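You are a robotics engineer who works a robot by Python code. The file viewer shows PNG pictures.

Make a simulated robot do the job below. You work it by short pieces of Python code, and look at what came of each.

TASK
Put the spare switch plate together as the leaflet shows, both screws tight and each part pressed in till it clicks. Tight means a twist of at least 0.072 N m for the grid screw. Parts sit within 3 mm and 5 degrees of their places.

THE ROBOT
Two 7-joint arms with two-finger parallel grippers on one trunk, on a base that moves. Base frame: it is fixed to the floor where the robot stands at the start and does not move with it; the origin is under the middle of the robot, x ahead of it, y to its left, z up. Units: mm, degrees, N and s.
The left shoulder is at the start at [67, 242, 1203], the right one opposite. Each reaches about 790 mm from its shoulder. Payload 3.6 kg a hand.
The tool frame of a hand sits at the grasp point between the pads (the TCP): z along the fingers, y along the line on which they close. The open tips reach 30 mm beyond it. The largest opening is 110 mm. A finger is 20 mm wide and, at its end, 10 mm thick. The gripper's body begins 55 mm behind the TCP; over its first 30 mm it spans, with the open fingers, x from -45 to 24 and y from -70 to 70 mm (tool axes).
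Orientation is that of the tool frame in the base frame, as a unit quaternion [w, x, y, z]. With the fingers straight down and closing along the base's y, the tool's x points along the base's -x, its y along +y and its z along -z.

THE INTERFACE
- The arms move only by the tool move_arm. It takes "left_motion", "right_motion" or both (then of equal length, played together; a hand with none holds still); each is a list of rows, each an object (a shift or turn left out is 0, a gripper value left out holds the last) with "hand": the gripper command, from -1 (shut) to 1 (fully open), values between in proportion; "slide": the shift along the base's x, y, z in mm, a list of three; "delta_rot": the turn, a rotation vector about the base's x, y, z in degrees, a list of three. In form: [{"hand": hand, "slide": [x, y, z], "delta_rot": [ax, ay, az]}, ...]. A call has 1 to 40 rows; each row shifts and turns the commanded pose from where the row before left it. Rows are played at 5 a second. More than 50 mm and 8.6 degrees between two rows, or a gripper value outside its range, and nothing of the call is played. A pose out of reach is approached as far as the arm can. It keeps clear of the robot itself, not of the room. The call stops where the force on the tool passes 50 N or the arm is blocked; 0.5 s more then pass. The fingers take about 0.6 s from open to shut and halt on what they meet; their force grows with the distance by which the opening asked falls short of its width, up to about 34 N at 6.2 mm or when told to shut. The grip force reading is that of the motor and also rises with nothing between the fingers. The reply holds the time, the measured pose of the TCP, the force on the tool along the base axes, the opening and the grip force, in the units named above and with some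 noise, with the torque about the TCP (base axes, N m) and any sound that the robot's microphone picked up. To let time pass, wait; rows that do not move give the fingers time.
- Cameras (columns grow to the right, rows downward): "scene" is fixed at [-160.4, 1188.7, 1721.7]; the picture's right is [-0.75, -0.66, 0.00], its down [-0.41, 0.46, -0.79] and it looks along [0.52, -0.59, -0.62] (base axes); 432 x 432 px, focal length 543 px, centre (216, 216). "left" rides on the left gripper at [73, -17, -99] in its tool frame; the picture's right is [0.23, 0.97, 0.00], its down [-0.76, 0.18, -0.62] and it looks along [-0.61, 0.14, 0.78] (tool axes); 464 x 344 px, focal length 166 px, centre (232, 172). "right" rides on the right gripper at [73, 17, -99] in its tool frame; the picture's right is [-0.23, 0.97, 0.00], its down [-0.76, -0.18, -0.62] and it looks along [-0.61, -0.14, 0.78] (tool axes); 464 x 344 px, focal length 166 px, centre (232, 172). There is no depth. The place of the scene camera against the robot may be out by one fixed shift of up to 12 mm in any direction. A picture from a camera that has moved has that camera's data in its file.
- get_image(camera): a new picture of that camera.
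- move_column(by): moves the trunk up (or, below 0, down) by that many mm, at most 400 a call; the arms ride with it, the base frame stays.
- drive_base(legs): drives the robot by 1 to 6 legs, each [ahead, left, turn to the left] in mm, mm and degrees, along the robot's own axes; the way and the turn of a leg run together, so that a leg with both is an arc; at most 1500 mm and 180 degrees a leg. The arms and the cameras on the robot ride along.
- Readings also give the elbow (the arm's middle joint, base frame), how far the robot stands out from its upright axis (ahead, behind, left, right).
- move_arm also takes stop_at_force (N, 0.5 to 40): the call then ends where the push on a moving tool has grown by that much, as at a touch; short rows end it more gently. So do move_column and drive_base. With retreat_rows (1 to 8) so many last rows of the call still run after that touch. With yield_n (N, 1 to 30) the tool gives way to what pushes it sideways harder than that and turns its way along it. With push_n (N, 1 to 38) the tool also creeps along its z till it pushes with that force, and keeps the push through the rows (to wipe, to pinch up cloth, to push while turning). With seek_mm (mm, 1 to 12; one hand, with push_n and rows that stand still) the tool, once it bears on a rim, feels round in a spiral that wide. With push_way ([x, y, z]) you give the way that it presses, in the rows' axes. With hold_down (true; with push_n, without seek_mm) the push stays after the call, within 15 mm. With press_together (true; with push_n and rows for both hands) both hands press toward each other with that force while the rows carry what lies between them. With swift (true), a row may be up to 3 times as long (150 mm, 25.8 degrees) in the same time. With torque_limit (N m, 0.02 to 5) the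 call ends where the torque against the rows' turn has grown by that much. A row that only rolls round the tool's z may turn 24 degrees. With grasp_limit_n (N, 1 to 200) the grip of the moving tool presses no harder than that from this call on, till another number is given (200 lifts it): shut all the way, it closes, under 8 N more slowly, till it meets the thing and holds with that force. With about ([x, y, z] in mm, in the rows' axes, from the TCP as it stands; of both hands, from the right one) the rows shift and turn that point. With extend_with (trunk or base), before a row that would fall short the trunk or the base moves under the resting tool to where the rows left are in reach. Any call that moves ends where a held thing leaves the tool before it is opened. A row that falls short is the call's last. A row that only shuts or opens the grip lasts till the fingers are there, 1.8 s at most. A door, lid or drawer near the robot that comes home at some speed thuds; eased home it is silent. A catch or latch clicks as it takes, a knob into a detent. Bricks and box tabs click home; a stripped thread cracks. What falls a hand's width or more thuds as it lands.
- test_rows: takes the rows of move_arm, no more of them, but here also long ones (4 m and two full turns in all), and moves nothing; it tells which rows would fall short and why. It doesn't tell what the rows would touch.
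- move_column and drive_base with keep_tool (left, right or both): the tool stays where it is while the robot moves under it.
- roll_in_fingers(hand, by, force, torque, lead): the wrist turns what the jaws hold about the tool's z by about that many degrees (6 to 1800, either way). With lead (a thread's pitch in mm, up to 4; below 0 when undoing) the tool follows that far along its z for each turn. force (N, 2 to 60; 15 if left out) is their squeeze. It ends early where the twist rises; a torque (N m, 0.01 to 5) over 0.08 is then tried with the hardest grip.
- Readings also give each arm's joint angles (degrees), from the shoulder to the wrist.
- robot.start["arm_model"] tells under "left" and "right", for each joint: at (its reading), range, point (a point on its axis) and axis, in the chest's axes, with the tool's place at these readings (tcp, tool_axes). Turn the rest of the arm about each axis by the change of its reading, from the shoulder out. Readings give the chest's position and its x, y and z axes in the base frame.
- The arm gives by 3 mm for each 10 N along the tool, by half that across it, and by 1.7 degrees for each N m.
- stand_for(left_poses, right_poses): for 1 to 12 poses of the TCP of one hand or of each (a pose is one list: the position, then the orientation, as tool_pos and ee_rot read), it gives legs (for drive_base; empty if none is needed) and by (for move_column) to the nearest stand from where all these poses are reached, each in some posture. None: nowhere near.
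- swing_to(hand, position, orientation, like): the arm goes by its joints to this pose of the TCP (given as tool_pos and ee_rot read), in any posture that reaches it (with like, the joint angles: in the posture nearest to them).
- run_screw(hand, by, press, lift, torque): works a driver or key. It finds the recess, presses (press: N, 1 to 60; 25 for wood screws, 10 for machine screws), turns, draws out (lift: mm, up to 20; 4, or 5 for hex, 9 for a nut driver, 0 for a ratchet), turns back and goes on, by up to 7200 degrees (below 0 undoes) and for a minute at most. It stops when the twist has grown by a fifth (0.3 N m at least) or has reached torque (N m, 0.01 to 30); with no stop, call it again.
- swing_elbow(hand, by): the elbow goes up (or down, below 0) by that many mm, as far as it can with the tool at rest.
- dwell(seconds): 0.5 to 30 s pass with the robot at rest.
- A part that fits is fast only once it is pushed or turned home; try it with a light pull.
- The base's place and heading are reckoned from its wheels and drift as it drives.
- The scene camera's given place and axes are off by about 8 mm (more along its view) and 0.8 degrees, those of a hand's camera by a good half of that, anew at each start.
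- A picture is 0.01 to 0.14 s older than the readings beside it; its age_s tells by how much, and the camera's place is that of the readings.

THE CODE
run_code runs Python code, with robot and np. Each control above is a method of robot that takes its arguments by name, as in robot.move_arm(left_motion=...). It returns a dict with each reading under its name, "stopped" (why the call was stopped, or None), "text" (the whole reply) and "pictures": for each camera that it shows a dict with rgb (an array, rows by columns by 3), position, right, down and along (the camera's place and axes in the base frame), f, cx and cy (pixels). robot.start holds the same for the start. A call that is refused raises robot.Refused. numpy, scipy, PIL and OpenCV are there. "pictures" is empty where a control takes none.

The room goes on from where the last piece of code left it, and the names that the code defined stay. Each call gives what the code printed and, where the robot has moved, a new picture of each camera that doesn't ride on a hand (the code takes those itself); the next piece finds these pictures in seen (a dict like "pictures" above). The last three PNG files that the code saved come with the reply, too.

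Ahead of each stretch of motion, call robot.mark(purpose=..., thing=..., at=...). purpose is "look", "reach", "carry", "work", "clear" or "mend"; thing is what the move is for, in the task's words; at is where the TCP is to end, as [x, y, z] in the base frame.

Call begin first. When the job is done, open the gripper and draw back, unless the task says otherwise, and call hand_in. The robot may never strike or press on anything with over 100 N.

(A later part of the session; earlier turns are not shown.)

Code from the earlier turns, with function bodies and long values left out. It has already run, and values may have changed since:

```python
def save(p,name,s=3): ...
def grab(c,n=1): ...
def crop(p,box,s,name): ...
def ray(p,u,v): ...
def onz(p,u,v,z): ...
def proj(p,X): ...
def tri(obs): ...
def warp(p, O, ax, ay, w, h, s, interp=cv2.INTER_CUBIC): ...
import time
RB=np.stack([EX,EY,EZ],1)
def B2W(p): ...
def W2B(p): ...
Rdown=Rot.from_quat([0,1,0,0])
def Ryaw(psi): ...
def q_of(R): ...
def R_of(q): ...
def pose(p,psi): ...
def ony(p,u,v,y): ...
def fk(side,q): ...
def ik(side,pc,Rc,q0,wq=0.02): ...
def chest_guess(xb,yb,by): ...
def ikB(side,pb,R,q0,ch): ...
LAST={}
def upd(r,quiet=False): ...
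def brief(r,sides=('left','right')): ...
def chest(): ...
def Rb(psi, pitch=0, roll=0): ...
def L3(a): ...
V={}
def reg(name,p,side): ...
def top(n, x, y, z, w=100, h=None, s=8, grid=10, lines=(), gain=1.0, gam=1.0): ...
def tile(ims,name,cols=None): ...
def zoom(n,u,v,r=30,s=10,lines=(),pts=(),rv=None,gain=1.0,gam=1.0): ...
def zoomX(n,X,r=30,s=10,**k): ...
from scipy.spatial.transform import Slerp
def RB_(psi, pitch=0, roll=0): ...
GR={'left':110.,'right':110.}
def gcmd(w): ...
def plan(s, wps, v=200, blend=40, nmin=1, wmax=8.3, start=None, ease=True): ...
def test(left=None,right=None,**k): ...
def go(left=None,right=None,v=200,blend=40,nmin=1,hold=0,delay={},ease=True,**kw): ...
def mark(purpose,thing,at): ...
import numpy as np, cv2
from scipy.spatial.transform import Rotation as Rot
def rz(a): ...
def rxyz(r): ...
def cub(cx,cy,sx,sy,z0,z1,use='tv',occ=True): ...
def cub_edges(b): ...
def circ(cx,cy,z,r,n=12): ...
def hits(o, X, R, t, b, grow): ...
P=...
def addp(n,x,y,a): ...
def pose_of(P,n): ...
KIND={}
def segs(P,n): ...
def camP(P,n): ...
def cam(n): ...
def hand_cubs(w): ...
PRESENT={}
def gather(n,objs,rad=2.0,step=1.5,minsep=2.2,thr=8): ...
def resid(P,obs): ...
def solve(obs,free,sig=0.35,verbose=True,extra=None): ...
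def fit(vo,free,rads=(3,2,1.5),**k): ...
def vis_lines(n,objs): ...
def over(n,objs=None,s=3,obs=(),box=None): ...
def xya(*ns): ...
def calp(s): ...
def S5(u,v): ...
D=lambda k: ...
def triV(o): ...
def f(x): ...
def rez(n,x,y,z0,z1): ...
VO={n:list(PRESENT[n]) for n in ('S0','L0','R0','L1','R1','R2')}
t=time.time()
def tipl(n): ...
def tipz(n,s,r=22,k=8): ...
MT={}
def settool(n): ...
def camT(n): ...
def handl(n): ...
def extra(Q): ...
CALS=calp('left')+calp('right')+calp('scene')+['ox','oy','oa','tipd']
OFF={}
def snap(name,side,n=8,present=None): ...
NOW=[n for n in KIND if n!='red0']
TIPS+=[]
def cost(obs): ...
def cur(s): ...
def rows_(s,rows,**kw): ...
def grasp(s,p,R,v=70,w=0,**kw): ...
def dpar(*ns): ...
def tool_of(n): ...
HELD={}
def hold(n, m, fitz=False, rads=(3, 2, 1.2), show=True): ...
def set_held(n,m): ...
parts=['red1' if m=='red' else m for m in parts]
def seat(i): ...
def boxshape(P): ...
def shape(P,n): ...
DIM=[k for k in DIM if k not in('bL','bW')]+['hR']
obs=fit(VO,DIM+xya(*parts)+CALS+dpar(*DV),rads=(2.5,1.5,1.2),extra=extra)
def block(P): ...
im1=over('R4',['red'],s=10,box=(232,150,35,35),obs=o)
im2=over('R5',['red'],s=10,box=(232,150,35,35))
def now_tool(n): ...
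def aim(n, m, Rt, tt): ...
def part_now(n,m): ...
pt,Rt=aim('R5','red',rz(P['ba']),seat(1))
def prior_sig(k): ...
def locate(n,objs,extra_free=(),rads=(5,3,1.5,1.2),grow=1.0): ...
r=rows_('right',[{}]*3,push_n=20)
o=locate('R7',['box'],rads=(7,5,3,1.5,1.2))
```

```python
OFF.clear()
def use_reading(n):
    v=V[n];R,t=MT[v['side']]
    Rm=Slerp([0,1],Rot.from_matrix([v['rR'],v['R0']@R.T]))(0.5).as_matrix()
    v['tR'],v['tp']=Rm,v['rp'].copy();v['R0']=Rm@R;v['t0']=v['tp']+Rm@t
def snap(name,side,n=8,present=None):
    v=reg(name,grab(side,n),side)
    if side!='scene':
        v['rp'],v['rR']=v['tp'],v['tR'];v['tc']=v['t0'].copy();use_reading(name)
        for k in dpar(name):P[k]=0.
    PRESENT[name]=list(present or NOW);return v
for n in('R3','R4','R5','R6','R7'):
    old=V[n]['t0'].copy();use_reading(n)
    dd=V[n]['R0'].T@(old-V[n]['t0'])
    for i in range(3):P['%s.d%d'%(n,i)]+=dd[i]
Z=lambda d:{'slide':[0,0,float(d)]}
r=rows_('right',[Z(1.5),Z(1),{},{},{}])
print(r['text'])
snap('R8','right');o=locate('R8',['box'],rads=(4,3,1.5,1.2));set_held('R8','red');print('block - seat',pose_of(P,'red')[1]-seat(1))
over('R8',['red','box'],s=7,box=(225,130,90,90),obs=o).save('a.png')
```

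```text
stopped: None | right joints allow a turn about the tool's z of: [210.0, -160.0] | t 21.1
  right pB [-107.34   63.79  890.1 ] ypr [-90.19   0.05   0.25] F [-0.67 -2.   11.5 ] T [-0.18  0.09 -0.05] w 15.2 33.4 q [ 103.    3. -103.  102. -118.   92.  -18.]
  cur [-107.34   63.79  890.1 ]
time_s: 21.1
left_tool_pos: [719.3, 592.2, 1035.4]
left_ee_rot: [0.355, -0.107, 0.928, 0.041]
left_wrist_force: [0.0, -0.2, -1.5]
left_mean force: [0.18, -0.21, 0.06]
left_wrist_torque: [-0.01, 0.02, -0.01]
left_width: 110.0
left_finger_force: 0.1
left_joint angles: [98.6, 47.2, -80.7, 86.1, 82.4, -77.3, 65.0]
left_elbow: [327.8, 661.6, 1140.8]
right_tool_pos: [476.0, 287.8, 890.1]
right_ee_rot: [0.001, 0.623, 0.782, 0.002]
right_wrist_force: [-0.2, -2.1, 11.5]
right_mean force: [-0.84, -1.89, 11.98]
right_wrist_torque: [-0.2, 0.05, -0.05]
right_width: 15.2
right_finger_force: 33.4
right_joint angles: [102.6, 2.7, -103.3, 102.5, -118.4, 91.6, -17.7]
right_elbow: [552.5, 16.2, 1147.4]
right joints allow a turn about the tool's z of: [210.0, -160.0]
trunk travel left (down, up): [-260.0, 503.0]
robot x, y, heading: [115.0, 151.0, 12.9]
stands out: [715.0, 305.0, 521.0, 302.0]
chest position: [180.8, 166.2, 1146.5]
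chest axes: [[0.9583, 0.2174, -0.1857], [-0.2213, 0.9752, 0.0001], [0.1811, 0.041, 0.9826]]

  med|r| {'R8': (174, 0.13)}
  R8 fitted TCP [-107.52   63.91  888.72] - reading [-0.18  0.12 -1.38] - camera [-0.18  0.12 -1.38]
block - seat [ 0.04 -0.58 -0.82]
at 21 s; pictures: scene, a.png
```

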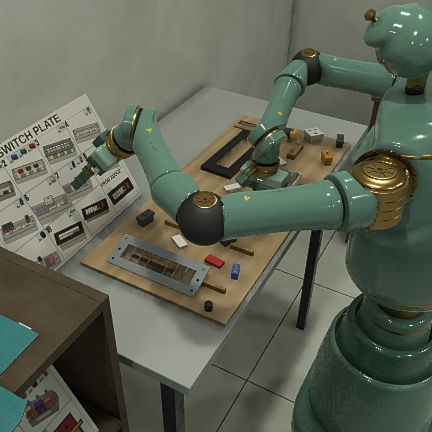

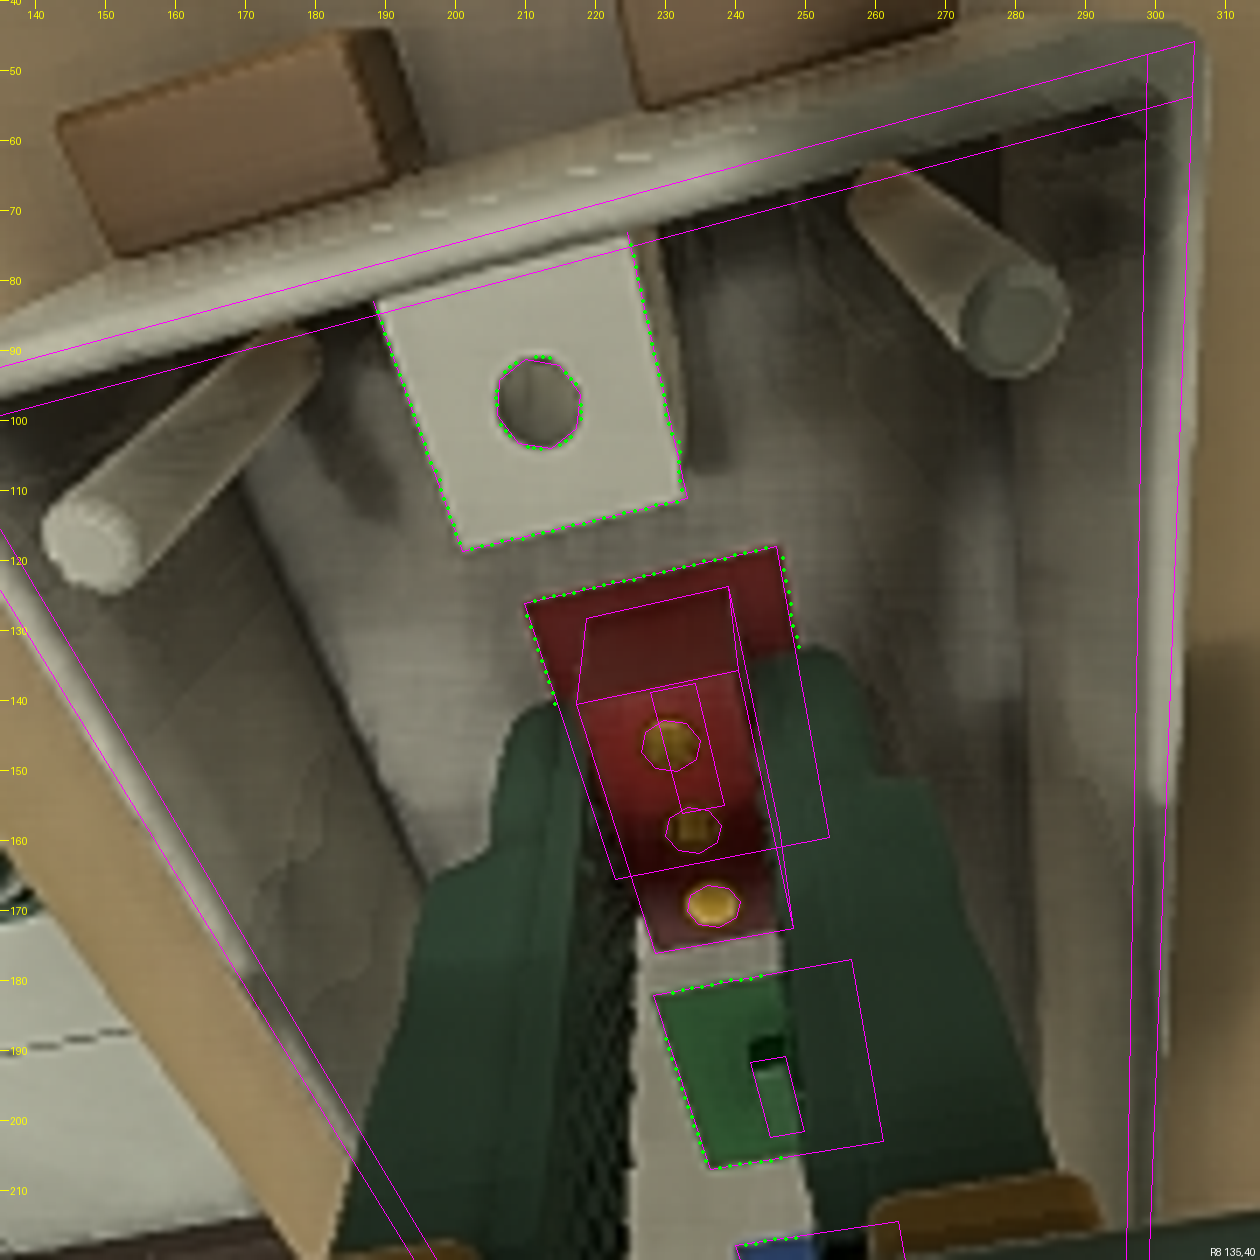

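```python
r=rows_('right',[Z(3),Z(1.7),{},{},{}])
print(r['right_mean force'])
snap('R9','right');o=locate('R9',['box'],rads=(4,3,1.5,1.2));set_held('R9','red');print('block - seat',pose_of(P,'red')[1]-seat(1))
tile([zoom('R8',230,130,85,4,rv=100),zoom('R9',230,130,85,4,rv=100)],'a.png')
```

```text
stopped: None | right joints allow a turn about the tool's z of: [220.0, -160.0] | t 22.2
  right pB [-107.24   63.77  890.2 ] ypr [-90.19   0.05   0.25] F [-1.48  0.24 -1.8 ] T [-0.09  0.08 -0.01] w 15.2 33.7 q [ 103.    3. -103.  103. -118.   92.  -18.]
  cur [-107.24   63.77  890.2 ]
[-1.63, -0.39, -0.83]

  med|r| {'R9': (174, 0.14)}
  R9 fitted TCP [-107.46   63.94  888.8 ] - reading [-0.22  0.18 -1.4 ] - camera [-0.22  0.18 -1.4 ]
block - seat [ 0.07 -0.54 -0.74]
at 22 s; pictures: scene, a.png
```

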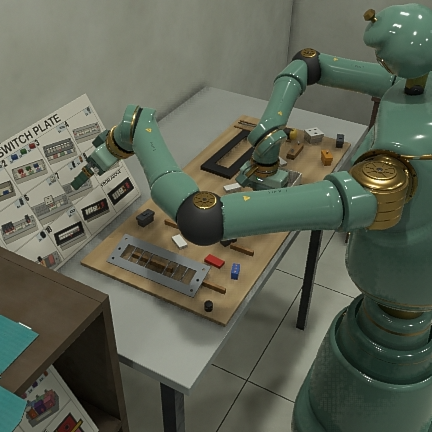

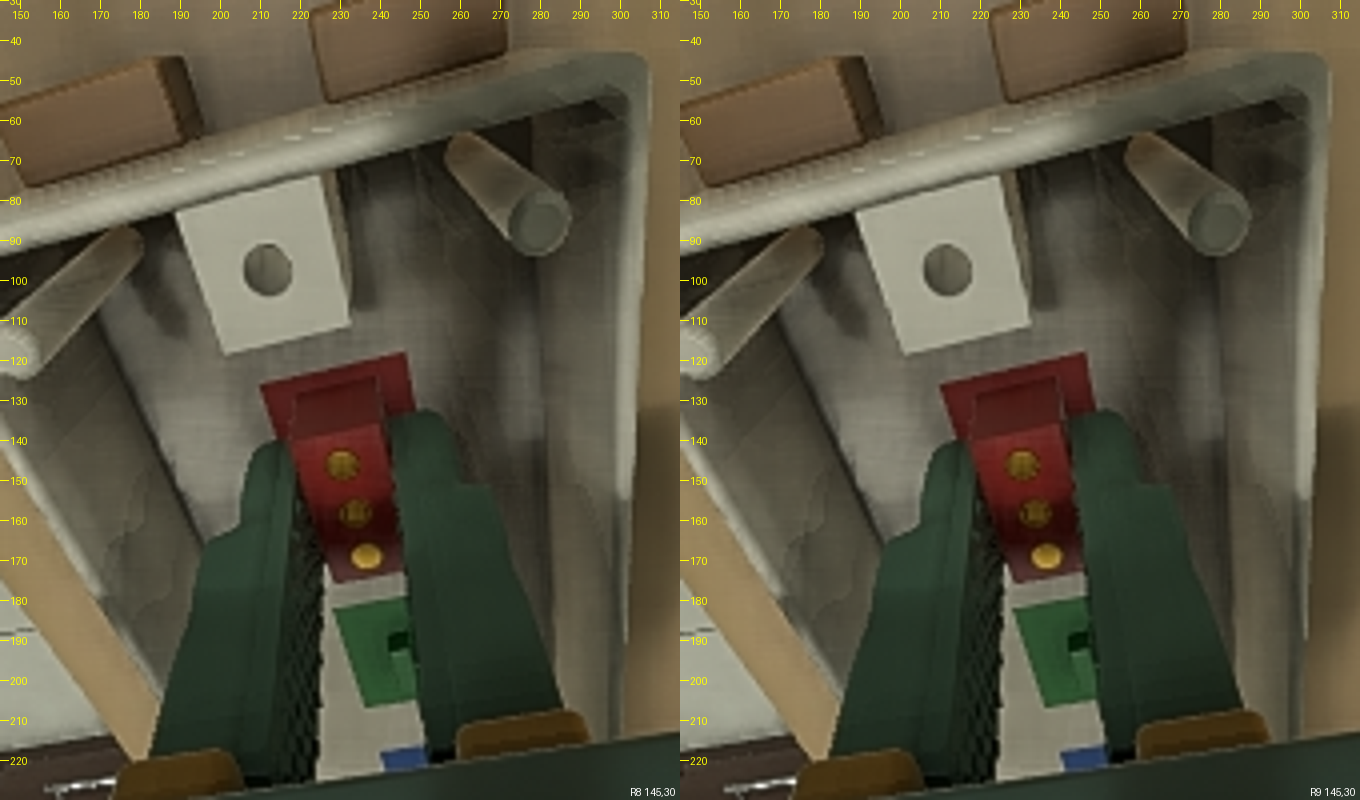

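```python
r=rows_('right',[Z(1.1),{},{},{}])
print(r['right_mean force'])
snap('R10','right');o=locate('R10',['box'],rads=(4,3,1.5,1.2));set_held('R10','red');print('block - seat',pose_of(P,'red')[1]-seat(1))
tile([zoom('R9',230,130,85,4,rv=100),zoom('R10',230,130,85,4,rv=100)],'a.png')
```

```text
stopped: None | right joints allow a turn about the tool's z of: [220.0, -160.0] | t 23.1
  right pB [-107.24   63.77  890.3 ] ypr [-90.19   0.07   0.09] F [-2.38  0.35 -1.7 ] T [-0.09  0.03 -0.02] w 15.2 34.2 q [ 103.    3. -103.  103. -118.   92.  -18.]
  cur [-107.24   63.77  890.3 ]
[-2.07, -0.59, -1.67]

  med|r| {'R10': (174, 0.14)}
  R10 fitted TCP [-107.45   63.95  888.81] - reading [-0.21  0.18 -1.49] - camera [-0.21  0.18 -1.49]
block - seat [ 0.03 -0.53 -0.73]
at 23 s; pictures: scene, a.png
```

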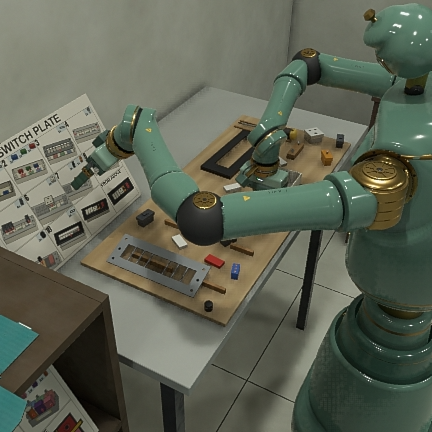

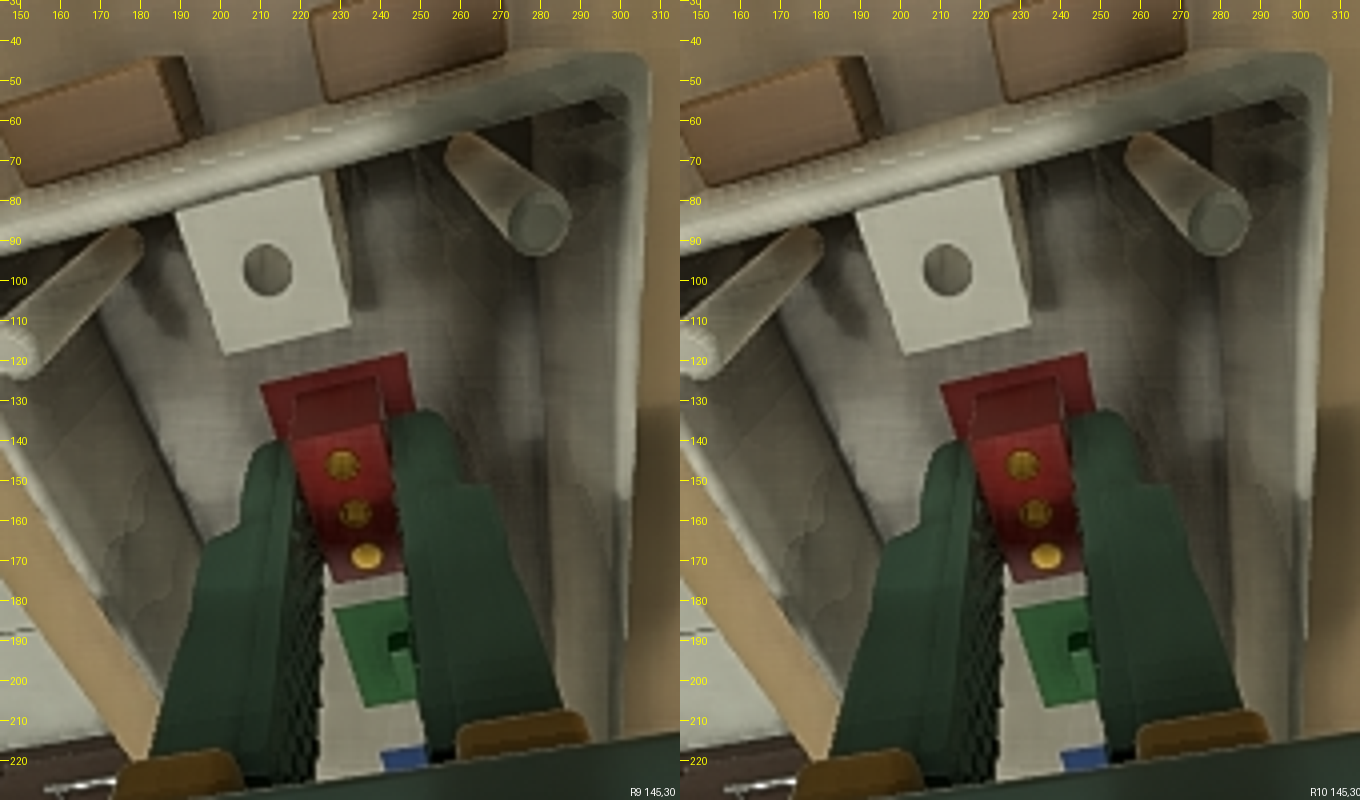

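```python
def put(m,t,a):
    P[m+'.x'],P[m+'.y'],P[m+'.z'],P[m+'.a']=float(t[0]),float(t[1]),float(t[2]-P['zb']),float(a)
for n in('R5','R6','R7','R8','R9','R10'): pass
put('red',seat(1),P['ba'])
pr=cur('right')[0]
mark('clear','red terminal block',pr+[0,0,70])
r=rows_('right',[{'hand':gcmd(27)}]);GR['right']=27.
wr=[(pr+[0,0,85],None,27),([-90,-300,1010],RB_(-90),27)]
g=pose_of(P,'green')[1]
wl=[([g[0]+10,g[1]+40,985],RB_(-35,8),70),([g[0],g[1],925],RB_(P['green.a']),52)]
test(left=wl,right=wr)
mark('reach','green terminal block',[g[0],g[1],885])
go(left=wl,right=wr,delay={'left':2})
NOW=[n for n in KIND if n not in('red0','red1')]
snap('L3','left');snap('R11','right')
over('L3',['green','blk','board']).save('a.png');over('R11',['swD','dim','rk3','face']).save('b.png')
```

```text
stopped: None | right joints allow a turn about the tool's z of: [220.0, -160.0] | t 24.5
  right pB [-106.85   63.67  890.4 ] ypr [-90.19   0.07   0.09] F [ 0.19 -0.97  0.3 ] T [-0.02  0.01 -0.02] w 27.2 0.1 q [ 103.    3. -103.  103. -118.   92.  -18.]
  cur [-106.85   63.67  890.4 ]
[13, 13] every row is in reach
stopped: None | left joints allow a turn about the tool's z of: [210.0, -170.0] / right joints allow a turn about the tool's z of: [250.0, -100.0] | t 27.7
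  left pB [135.36 131.65 926.7 ] ypr [-47.43   0.08  -0.14] F [0.32 0.95 0.6 ] T [-0.01 -0.01 -0.04] w 52.1 0.1 q [  96.   16.  -86.   58.  120. -109.   31.]
  right pB [ -89.34 -300.98 1009.6 ] ypr [-90.19   0.14   0.18] F [-0.88  0.62 -0.3 ] T [-0.01 -0.01  0.01] w 27.2 0.0 q [ 128.   70. -110.  126. -114.  109.  -72.]
at 28 s; pictures: scene, a.png, b.png
```

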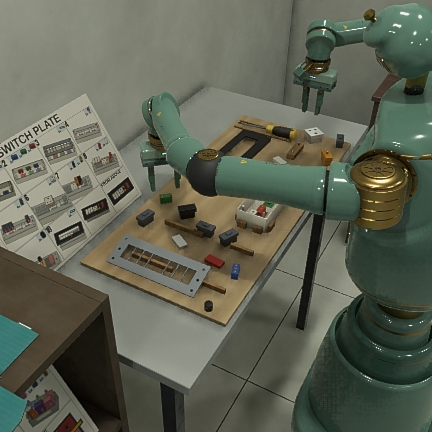

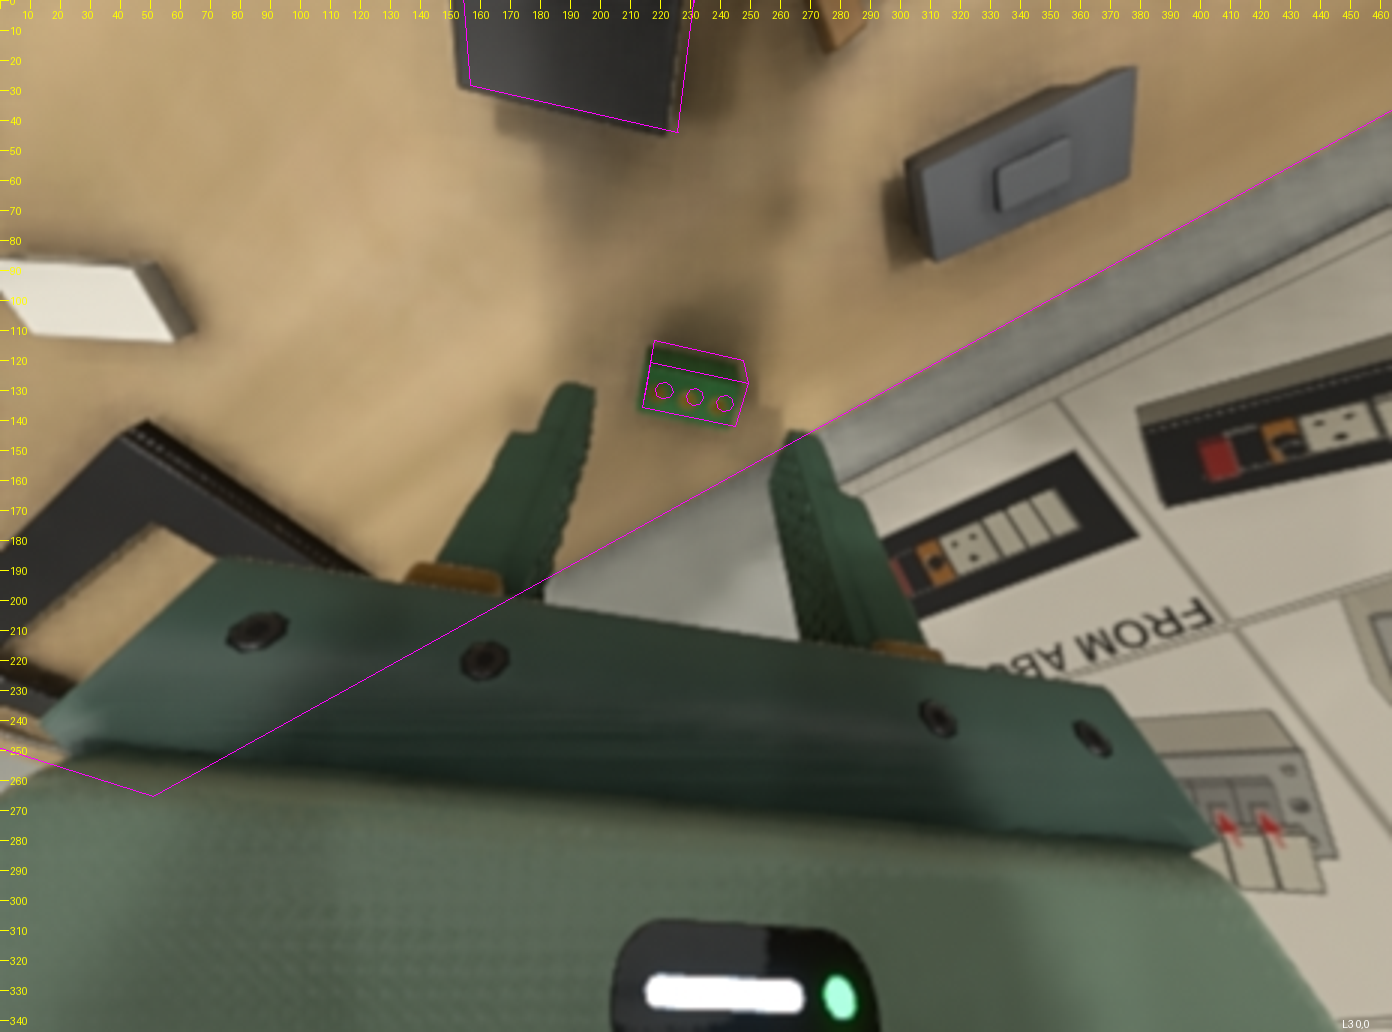

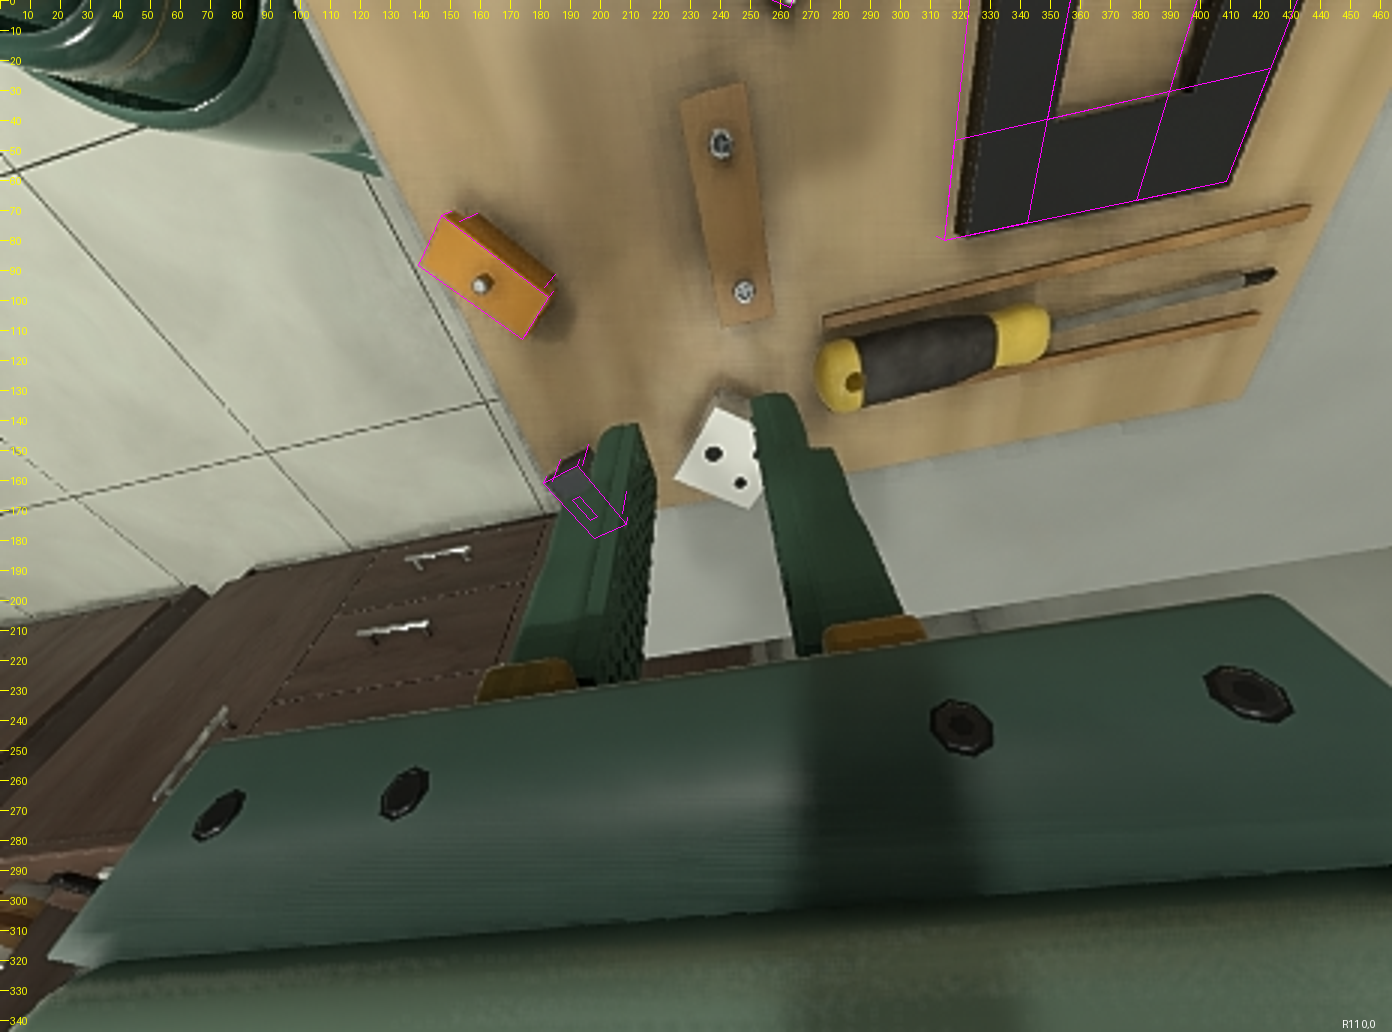

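```python
def face(P):
    L,W,H,T,l,w=[P[x] for x in('fL','fW','fH','fT','fwL','fwW')]
    cs=[cub(0,0,W,L,H-T,H,'tvb',False),cub(0,0,w,l,H-T,H,'tb',False)]
    cs+=[cub(s*(W+w)/4,0,(W-w)/2,L,H-T,H,'') for s in(1,-1)]+[cub(0,s*(L+l)/4,W,(L-l)/2,H-T,H,'') for s in(1,-1)]
    return cs,[]
KIND['face']=face
P.update(fL=250.,fW=100.,fH=12.,fT=10.,fwL=186.,fwW=46.);addp('face',80.5,-172,-2.5)
def switch(P):
    H=P['mH'];return [cub(0,0,P['mW'],P['mL'],H-P['mF'],H,'tvb'),cub(0,0,P['mbW'],P['mbL'],0,H-P['mF'],'v'),cub(0,0,P['stW'],P['stL'],H,H+P['stH'],'t')],[]
def module(P):
    H=P['mH2'];return [cub(0,0,P['mW'],P['mL'],P['mH']-P['mF'],H,'tvb'),cub(0,0,P['mbW'],P['mbL'],0,P['mH']-P['mF'],'v')],[]
for n in('swA','swB','swC','swD'):KIND[n]=switch
for n in('blk','dim'):KIND[n]=module
P.update(stW=8.,stL=16.,stH=3.,mF=5.)
VO['L3']=['green','blk','swA','rk2','board','face'];VO['R11']=['dim','swD','face','board']
for n in('R2','R3','R1','L1','R0','S0','R5'): VO[n]=list(dict.fromkeys(VO[n]+['face']))
VO['R7']=['box'];PRESENT['R7']=PRESENT['R5']=[m for m in NOW]
for n in('R4','R5','R7'):
    # mask the block that was in the hand
    m=np.zeros((344,464),np.uint8);cv2.fillPoly(m,[np.array([[215,126],[241,121],[252,176],[226,180],[214,142]])],1);V[n]['mask']=m>0
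    PRESENT[n]=[x for x in PRESENT[n] if x!='red']
DV=['R1','R2','R3','R4','R5','R7','R11','L1','L3','L0','R0']
for n in DV:
    for k in dpar(n):P.setdefault(k,0.)
TIPS+=[]
parts=list(dict.fromkeys(parts+['face']));DIM=list(dict.fromkeys(DIM+'fL fW fH fT fwL fwW mF stW stL stH kP kS kR'.split()))
o=fit({n:['face'] for n in('R2','R3','R11','L3','R1')},xya('face')+'fL fW fH fT fwL fwW'.split(),rads=(4,3,2))
o=fit({'L3':VO['L3']},dpar('L3'),rads=(4,3,2),verbose=False)
t=time.time();obs=fit(VO,DIM+xya(*parts)+CALS+dpar(*DV),rads=(2,1.5,1.2),extra=extra);print(time.time()-t)
for n in DV: print(n,tool_of(n)[0]-V[n]['tp'])
over('L3',obs=obs).save('a.png');over('R11',obs=obs).save('b.png')
```

```text
face.x=79.21(0.21) face.y=-171.52(0.21) face.a=-2.51(0.08) fL=257.30(0.27) fW=98.53(0.40) fH=16.23(0.37) fT=10.61(0.26) fwL=190.06(0.56) fwW=47.14(0.42)
  med|r| {'R2': (139, 0.24), 'R3': (65, 0.69), 'R11': (128, 0.17), 'L3': (67, 0.29), 'R1': (140, 0.63)}
Traceback (most recent call last):
  File "code35", line 29, in <module>
    o=fit({'L3':VO['L3']},dpar('L3'),rads=(4,3,2),verbose=False)
  File "code14", line 173, in fit
    solve(obs,free,sig=0.35*max(1,rad/1.5),verbose=i==len(rads)-1,**k)
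    ~~~~~^^^^^^^^^^^^^^^^^^^^^^^^^^^^^^^^^^^^^^^^^^^^^^^^^^^^^^^^^^^^^
TypeError: solve() got multiple values for keyword argument 'verbose'
at 28 s; pictures: none, as the robot has not moved
```

```python
def fit(vo,free,rads=(3,2,1.5),verbose=True,**k):
    for i,rad in enumerate(rads):
        obs=[o for n,objs in vo.items() for o in gather(n,objs,rad)]
        solve(obs,free,sig=0.35*max(1,rad/1.5),verbose=verbose and i==len(rads)-1,**k)
    return obs
o=fit({'L3':VO['L3']},dpar('L3'),rads=(4,3,2),verbose=False)
t=time.time();obs=fit(VO,DIM+xya(*parts)+CALS+dpar(*DV),rads=(2,1.5,1.2),extra=extra);print(time.time()-t)
for n in DV: print(n,tool_of(n)[0]-V[n]['tp'])
over('L3',obs=obs).save('a.png');over('R11',obs=obs).save('b.png');over('R3',obs=obs).save('c.png')
```

```text
zb=849.61(1.20) brx=-8.35(0.47) bry=7.86(0.52) brL=839.81(1.00) brW=378.54(0.55) bra=-0.03(0.11) bx=-108.42(0.45) by=7.81(0.31) ba=-0.11(0.12) sz=4.59(0.31) sL=37.67(0.14) sW=27.62(0.15) sP=58.10(0.13) hY=105.07(0.20) bossH=45.11(0.31) bossW=15.81(0.10) kL=31.82(0.13) kW=15.62(0.10) kH=19.51(0.23) rL=43.09(0.17) rW=21.54(0.10) rH=9.83(0.25) mL=44.73(0.16) mW=22.06(0.10) mH=27.03(0.30) mH2=29.92(0.28) mbL=37.32(0.27) mbW=20.10(0.38) hR=2.76(0.06) fL=255.07(0.52) fW=98.74(0.28) fH=12.29(0.32) fT=11.56(0.13) fwL=187.94(0.61) fwW=45.89(0.30) mF=8.24(0.27) stW=8.79(0.20) stL=17.57(0.41) stH=3.09(0.35) kP=9.93(0.12) kS=0.65(0.27) kR=2.78(0.07) blk.x=54.15(0.63) blk.y=160.54(0.48) blk.a=-44.88(0.21) dim.x=-167.86(0.56) dim.y=-264.02(0.58) dim.a=36.65(0.40) red0.x=56.69(0.56) red0.y=-6.40(0.66) red0.a=27.94(1.33) red1.x=120.91(0.50) red1.y=39.28(0.56) red1.a=-14.92(0.39) green.x=135.87(0.61) green.y=133.67(0.60) green.a=-47.62(0.41) blue.x=-150.06(0.85) blue.y=290.59(0.35) blue.a=17.25(0.78) rk1.x=15.38(0.84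) rk1.y=260.78(0.52) rk1.a=58.56(1.30) rk2.x=9.48(0.41) rk2.y=-2.89(0.42) rk2.a=-37.57(0.26) rk3.x=-50.60(0.55) rk3.y=-192.75(0.58) rk3.a=61.12(1.54) rkR.x=-91.25(0.86) rkR.y=279.66(0.36) rkR.a=83.73(0.80) swA.x=131.25(0.77) swA.y=234.45(0.66) swA.a=-9.89(0.31) swB.x=-21.17(0.77) swB.y=197.85(0.43) swB.a=88.54(1.02) swC.x=-84.47(0.71) swC.y=198.12(0.35) swC.a=-22.96(0.79) swD.x=-169.94(0.73) swD.y=-379.94(0.83) swD.a=15.90(0.88) face.x=78.81(0.48) face.y=-171.48(0.62) face.a=-2.64(0.13) left.c0=3.55(0.66) left.c1=-0.14(1.18) left.c2=5.79(1.18) left.c3=0.04(0.12) left.c4=0.20(0.10) left.c5=0.21(0.11) right.c0=-1.83(0.57) right.c1=-3.60(0.78) right.c2=15.27(0.95) right.c3=-0.01(0.07) right.c4=0.47(0.09) right.c5=0.09(0.10) scene.c0=-3.86(2.69) scene.c1=14.92(1.87) scene.c2=3.97(1.94) scene.c3=0.25(0.07) scene.c4=0.48(0.10) scene.c5=-0.77(0.08) ox=2.55(1.07) oy=2.27(1.10) oa=-0.03(0.10) tipd=0.66(0.46)
  med|r| {'S0': (836, 0.12), 'L0': (306, 0.15), 'R0': (541, 0.12), 'L1': (377, 0.2), 'R1': (907, 0.11), 'R2': (603, 0.11), 'R3': (391, 0.13), 'R5': (334, 0.13), 'R4': (130, 0.14), 'L3': (555, 0.1), 'R11': (277, 0.11), 'R7': (166, 0.09)}
19.576361894607544
R1 [0.56 0.4  0.18]
R2 [-0.13  0.54  0.49]
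R3 [-0.22 -0.41  0.03]
R4 [0.28 0.37 0.29]
R5 [ 0.35  0.04 -0.03]
R7 [-0.67 -0.05 -0.47]
R11 [-0.49  0.19 -1.04]
L1 [ 0.47 -0.8   0.9 ]
L3 [ 0.42  0.96 -0.91]
L0 [-0.08 -0.03 -0.03]
R0 [0.17 0.16 0.43]
at 28 s; pictures: a.png, b.png, c.png
```

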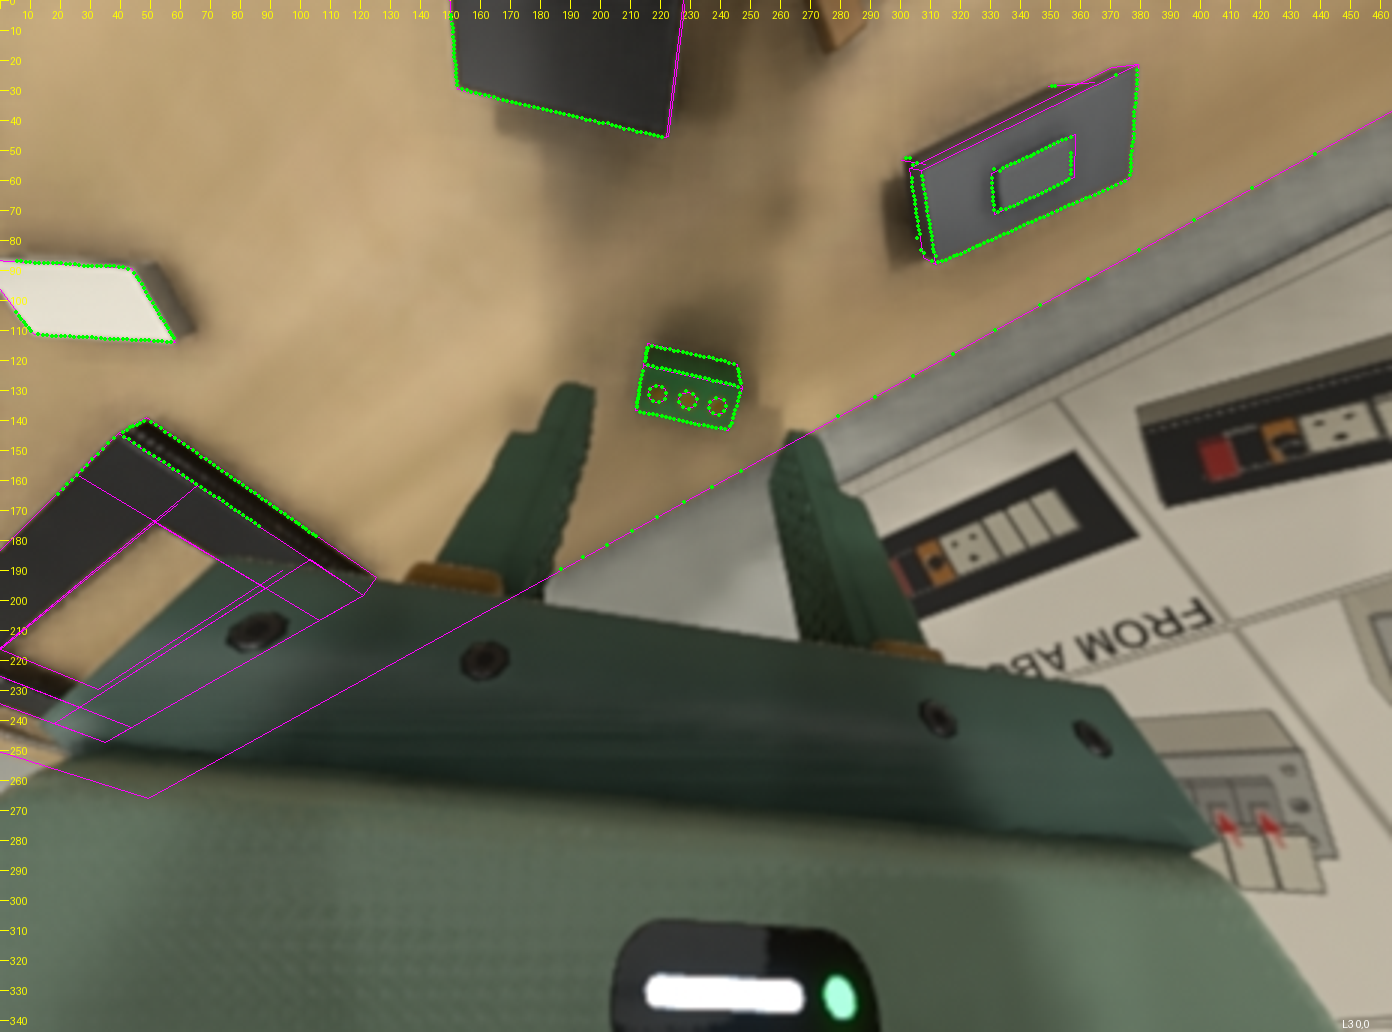

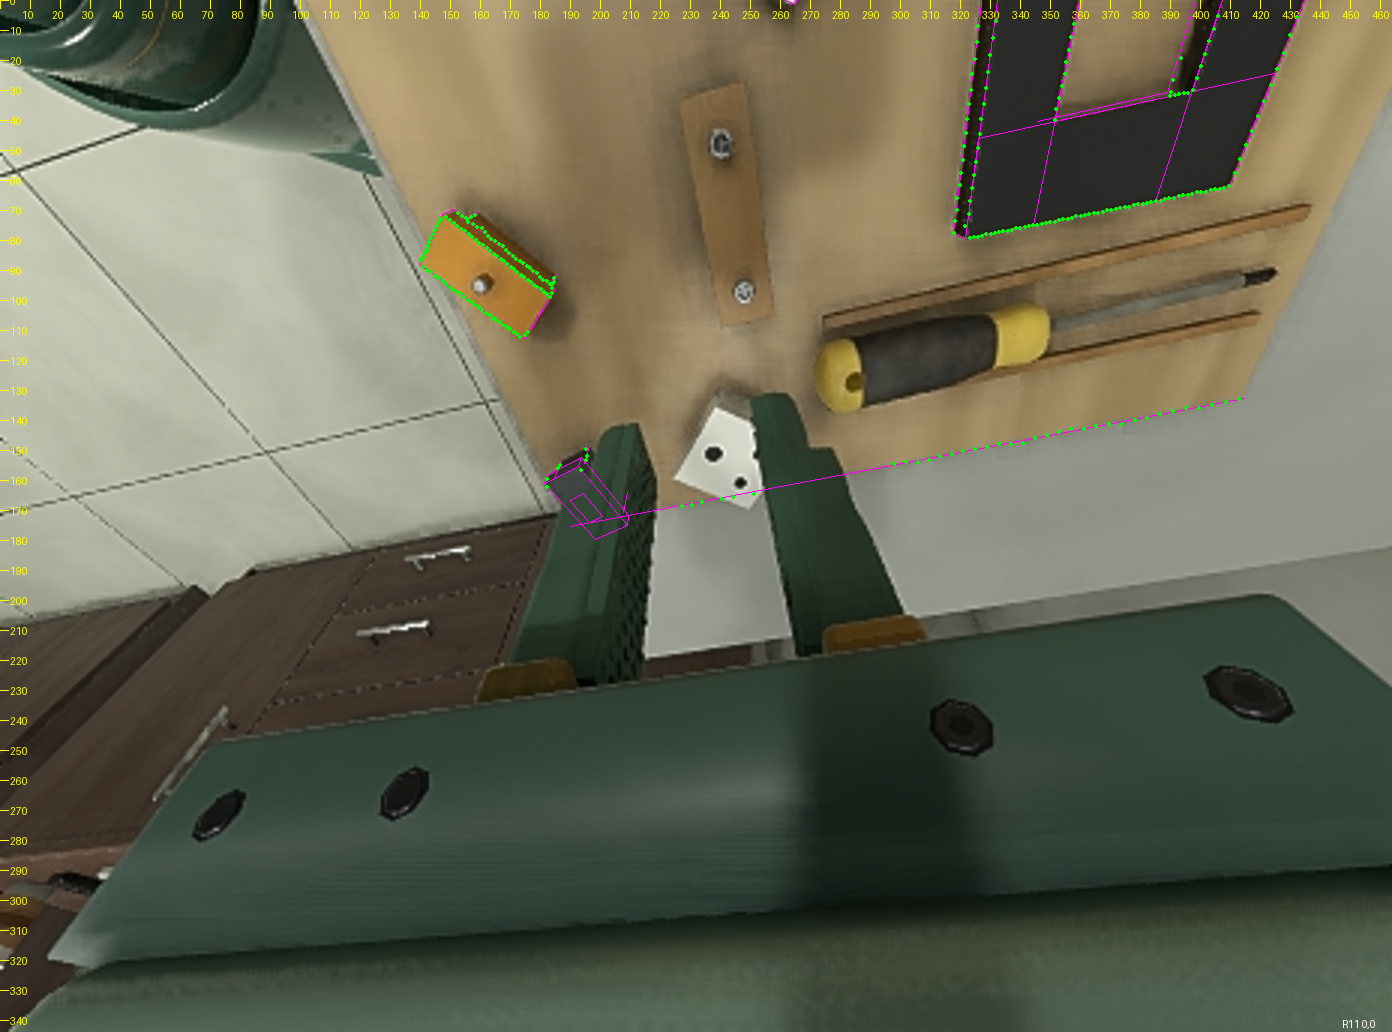

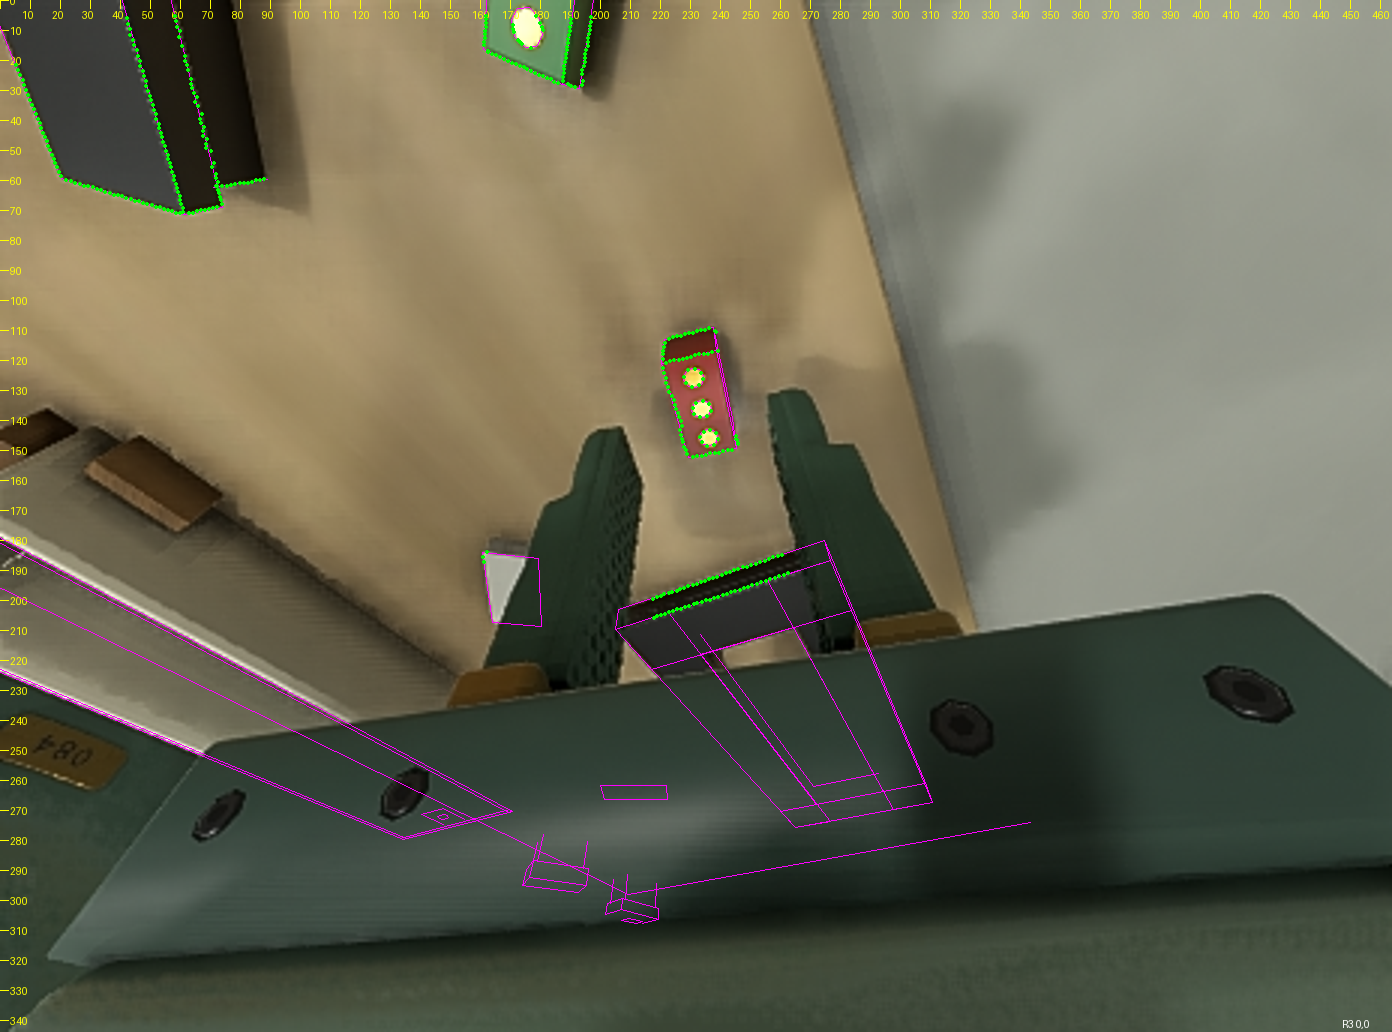

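```python
def cam_tool(Q,s):
    c=np.array([Q['%s.c%d'%(s,i)] for i in range(6)]);R0,t0=MT[s];R=R0@rxyz(c[3:])
    return dict(position=t0+R0@c[:3],right=R[:,0],down=R[:,1],along=R[:,2],f=166.2,cx=232,cy=172)
def extra(Q):
    r=[]
    for n,u,v_,s in TIPS:
        c=cam_tool(Q,V[n]['side']);r.append((onz(c,u,v_,30)[1]-s*(V[n]['w']/2+Q['tipd']))/0.4)
    r.append((Q['tipd']-0.5)/0.5);return np.array(r)
solve(obs,DIM+xya(*parts)+CALS+dpar(*DV),extra=extra,verbose=False);print(extra(P),P['zb'],[cam_tool(P,s)['position'] for s in('left','right')])
def toplan(n,p,R):
    # a pose in the model's frame, in the planner's frame (by view n)
    s=V[n]['side'];pc,Rc=cur(s);pa,Ra=now_tool(n)
    return pc+(np.array(p,float)-pa),R*Rot.from_matrix(Ra.T)*Rc
def pick(n,m,psi,ztip,name,v=70,off=(0,0),**kw):
    s=V[n]['side'];t=pose_of(P,m)[1]
    p,R=toplan(n,[t[0]+off[0],t[1]+off[1],t[2]+ztip+30],RB_(psi));mark('reach',name,p);print('target',p)
    return grasp(s,p,R,v=v,**kw)
put('red',seat(1),P['ba'])
pick('L3','green',P['green.a'],7,'green terminal block')
snap('L4','left');o=locate('L4',['blk','swA','board','rk2','face'],rads=(4,2,1.2));o+=hold('L4','green')
over('L4',['green'],s=10,box=(232,150,50,40),obs=o).save('a.png')
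```

```text
[-0.2   0.07  0.77 -1.17 -1.33  0.71  0.19  0.33 -0.33  0.12  0.19] 850.002354876857 [array([ 69.49, -14.14, -93.5 ]), array([ 66.46,  12.9 , -83.8 ])]
target [135.34 131.72 888.17]
stopped: None | left joints allow a turn about the tool's z of: [200.0, -170.0] | t 29.9
  left pB [136.26 134.21 887.5 ] ypr [-47.4   -0.11   0.03] F [-0.47 -0.71 -0.1 ] T [ 0.    0.   -0.02] w 31.1 34.4 q [  92.   15.  -86.   57.  115. -105.   28.]
  cur [136.26 134.21 887.5 ]

  med|r| {'L4': (421, 0.08)}
  L4 fitted TCP [137.12 134.48 887.34] - reading [ 0.86  0.27 -0.16] - camera [ 0.86  0.27 -0.16]
green.x=137.77(0.14) green.y=134.32(0.13) green.a=-47.16(0.65)
  med|r| {'L4': (128, 0.19)}
in hand [-0.5   0.26 37.34] yaw 179.71495284285996
at 30 s; pictures: scene, a.png
```

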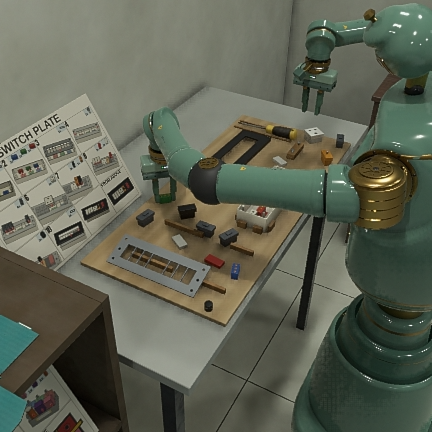

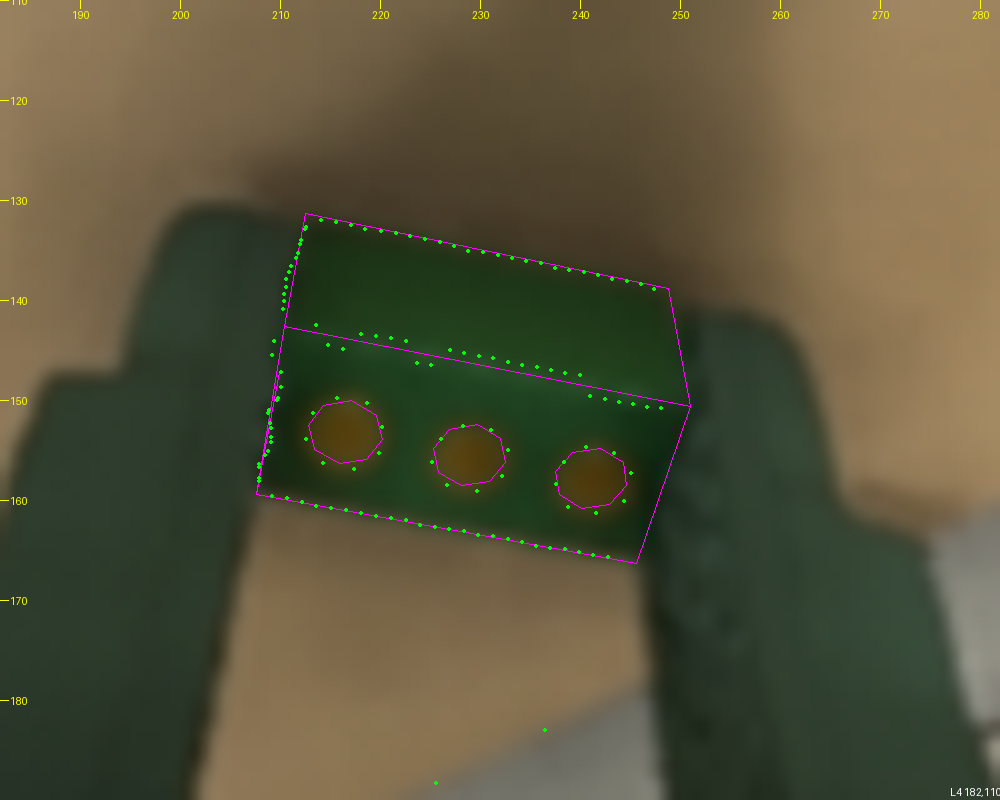

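```python
def carry(n,m,name,Rt,tt,zup,hover,v=200,blend=40,lift=(0,0),via=()):
    s=V[n]['side'];pt,R=aim(n,m,Rt,tt);p0,R0_=cur(s)
    Rm=Slerp([0,1],Rot.concatenate([R0_,R]))(0.0)
    w=[([p0[0]+lift[0],p0[1]+lift[1],zup],Rm)]+list(via)+[([pt[0],pt[1],zup],R),(pt+[0,0,hover],None)]
    mark('carry',name,pt);return go(**{s:w},v=v,blend=blend,hold=1)
carry('L4','green','green terminal block',rz(P['ba']),seat(0),965,28,lift=(-10,-5))
snap('L5','left');set_held('L5','green');o=locate('L5',['box','red']);set_held('L5','green');print('block - seat',pose_of(P,'green')[1]-seat(0),P['green.a'])
over('L5',['green','red','box'],s=4,box=(232,125,180,125),obs=o).save('a.png')
```

```text
stopped: None | left joints allow a turn about the tool's z of: [330.0, -100.0] | t 32.6
  left pB [-108.66    6.91  919.8 ] ypr [-0.47 -0.25  0.2 ] F [-0.33 -0.54  0.3 ] T [-0.04 -0.   -0.02] w 31.1 33.3 q [ 110.   11. -105.  112.  120.  -89.  125.]

  med|r| {'L5': (390, 0.17)}
  L5 fitted TCP [-108.28    7.85  919.45] - reading [ 0.38  0.94 -0.35] - camera [ 0.38  0.94 -0.35]
block - seat [ 0.4   0.95 27.52] -0.0942771535241783
at 33 s; pictures: scene, a.png
```

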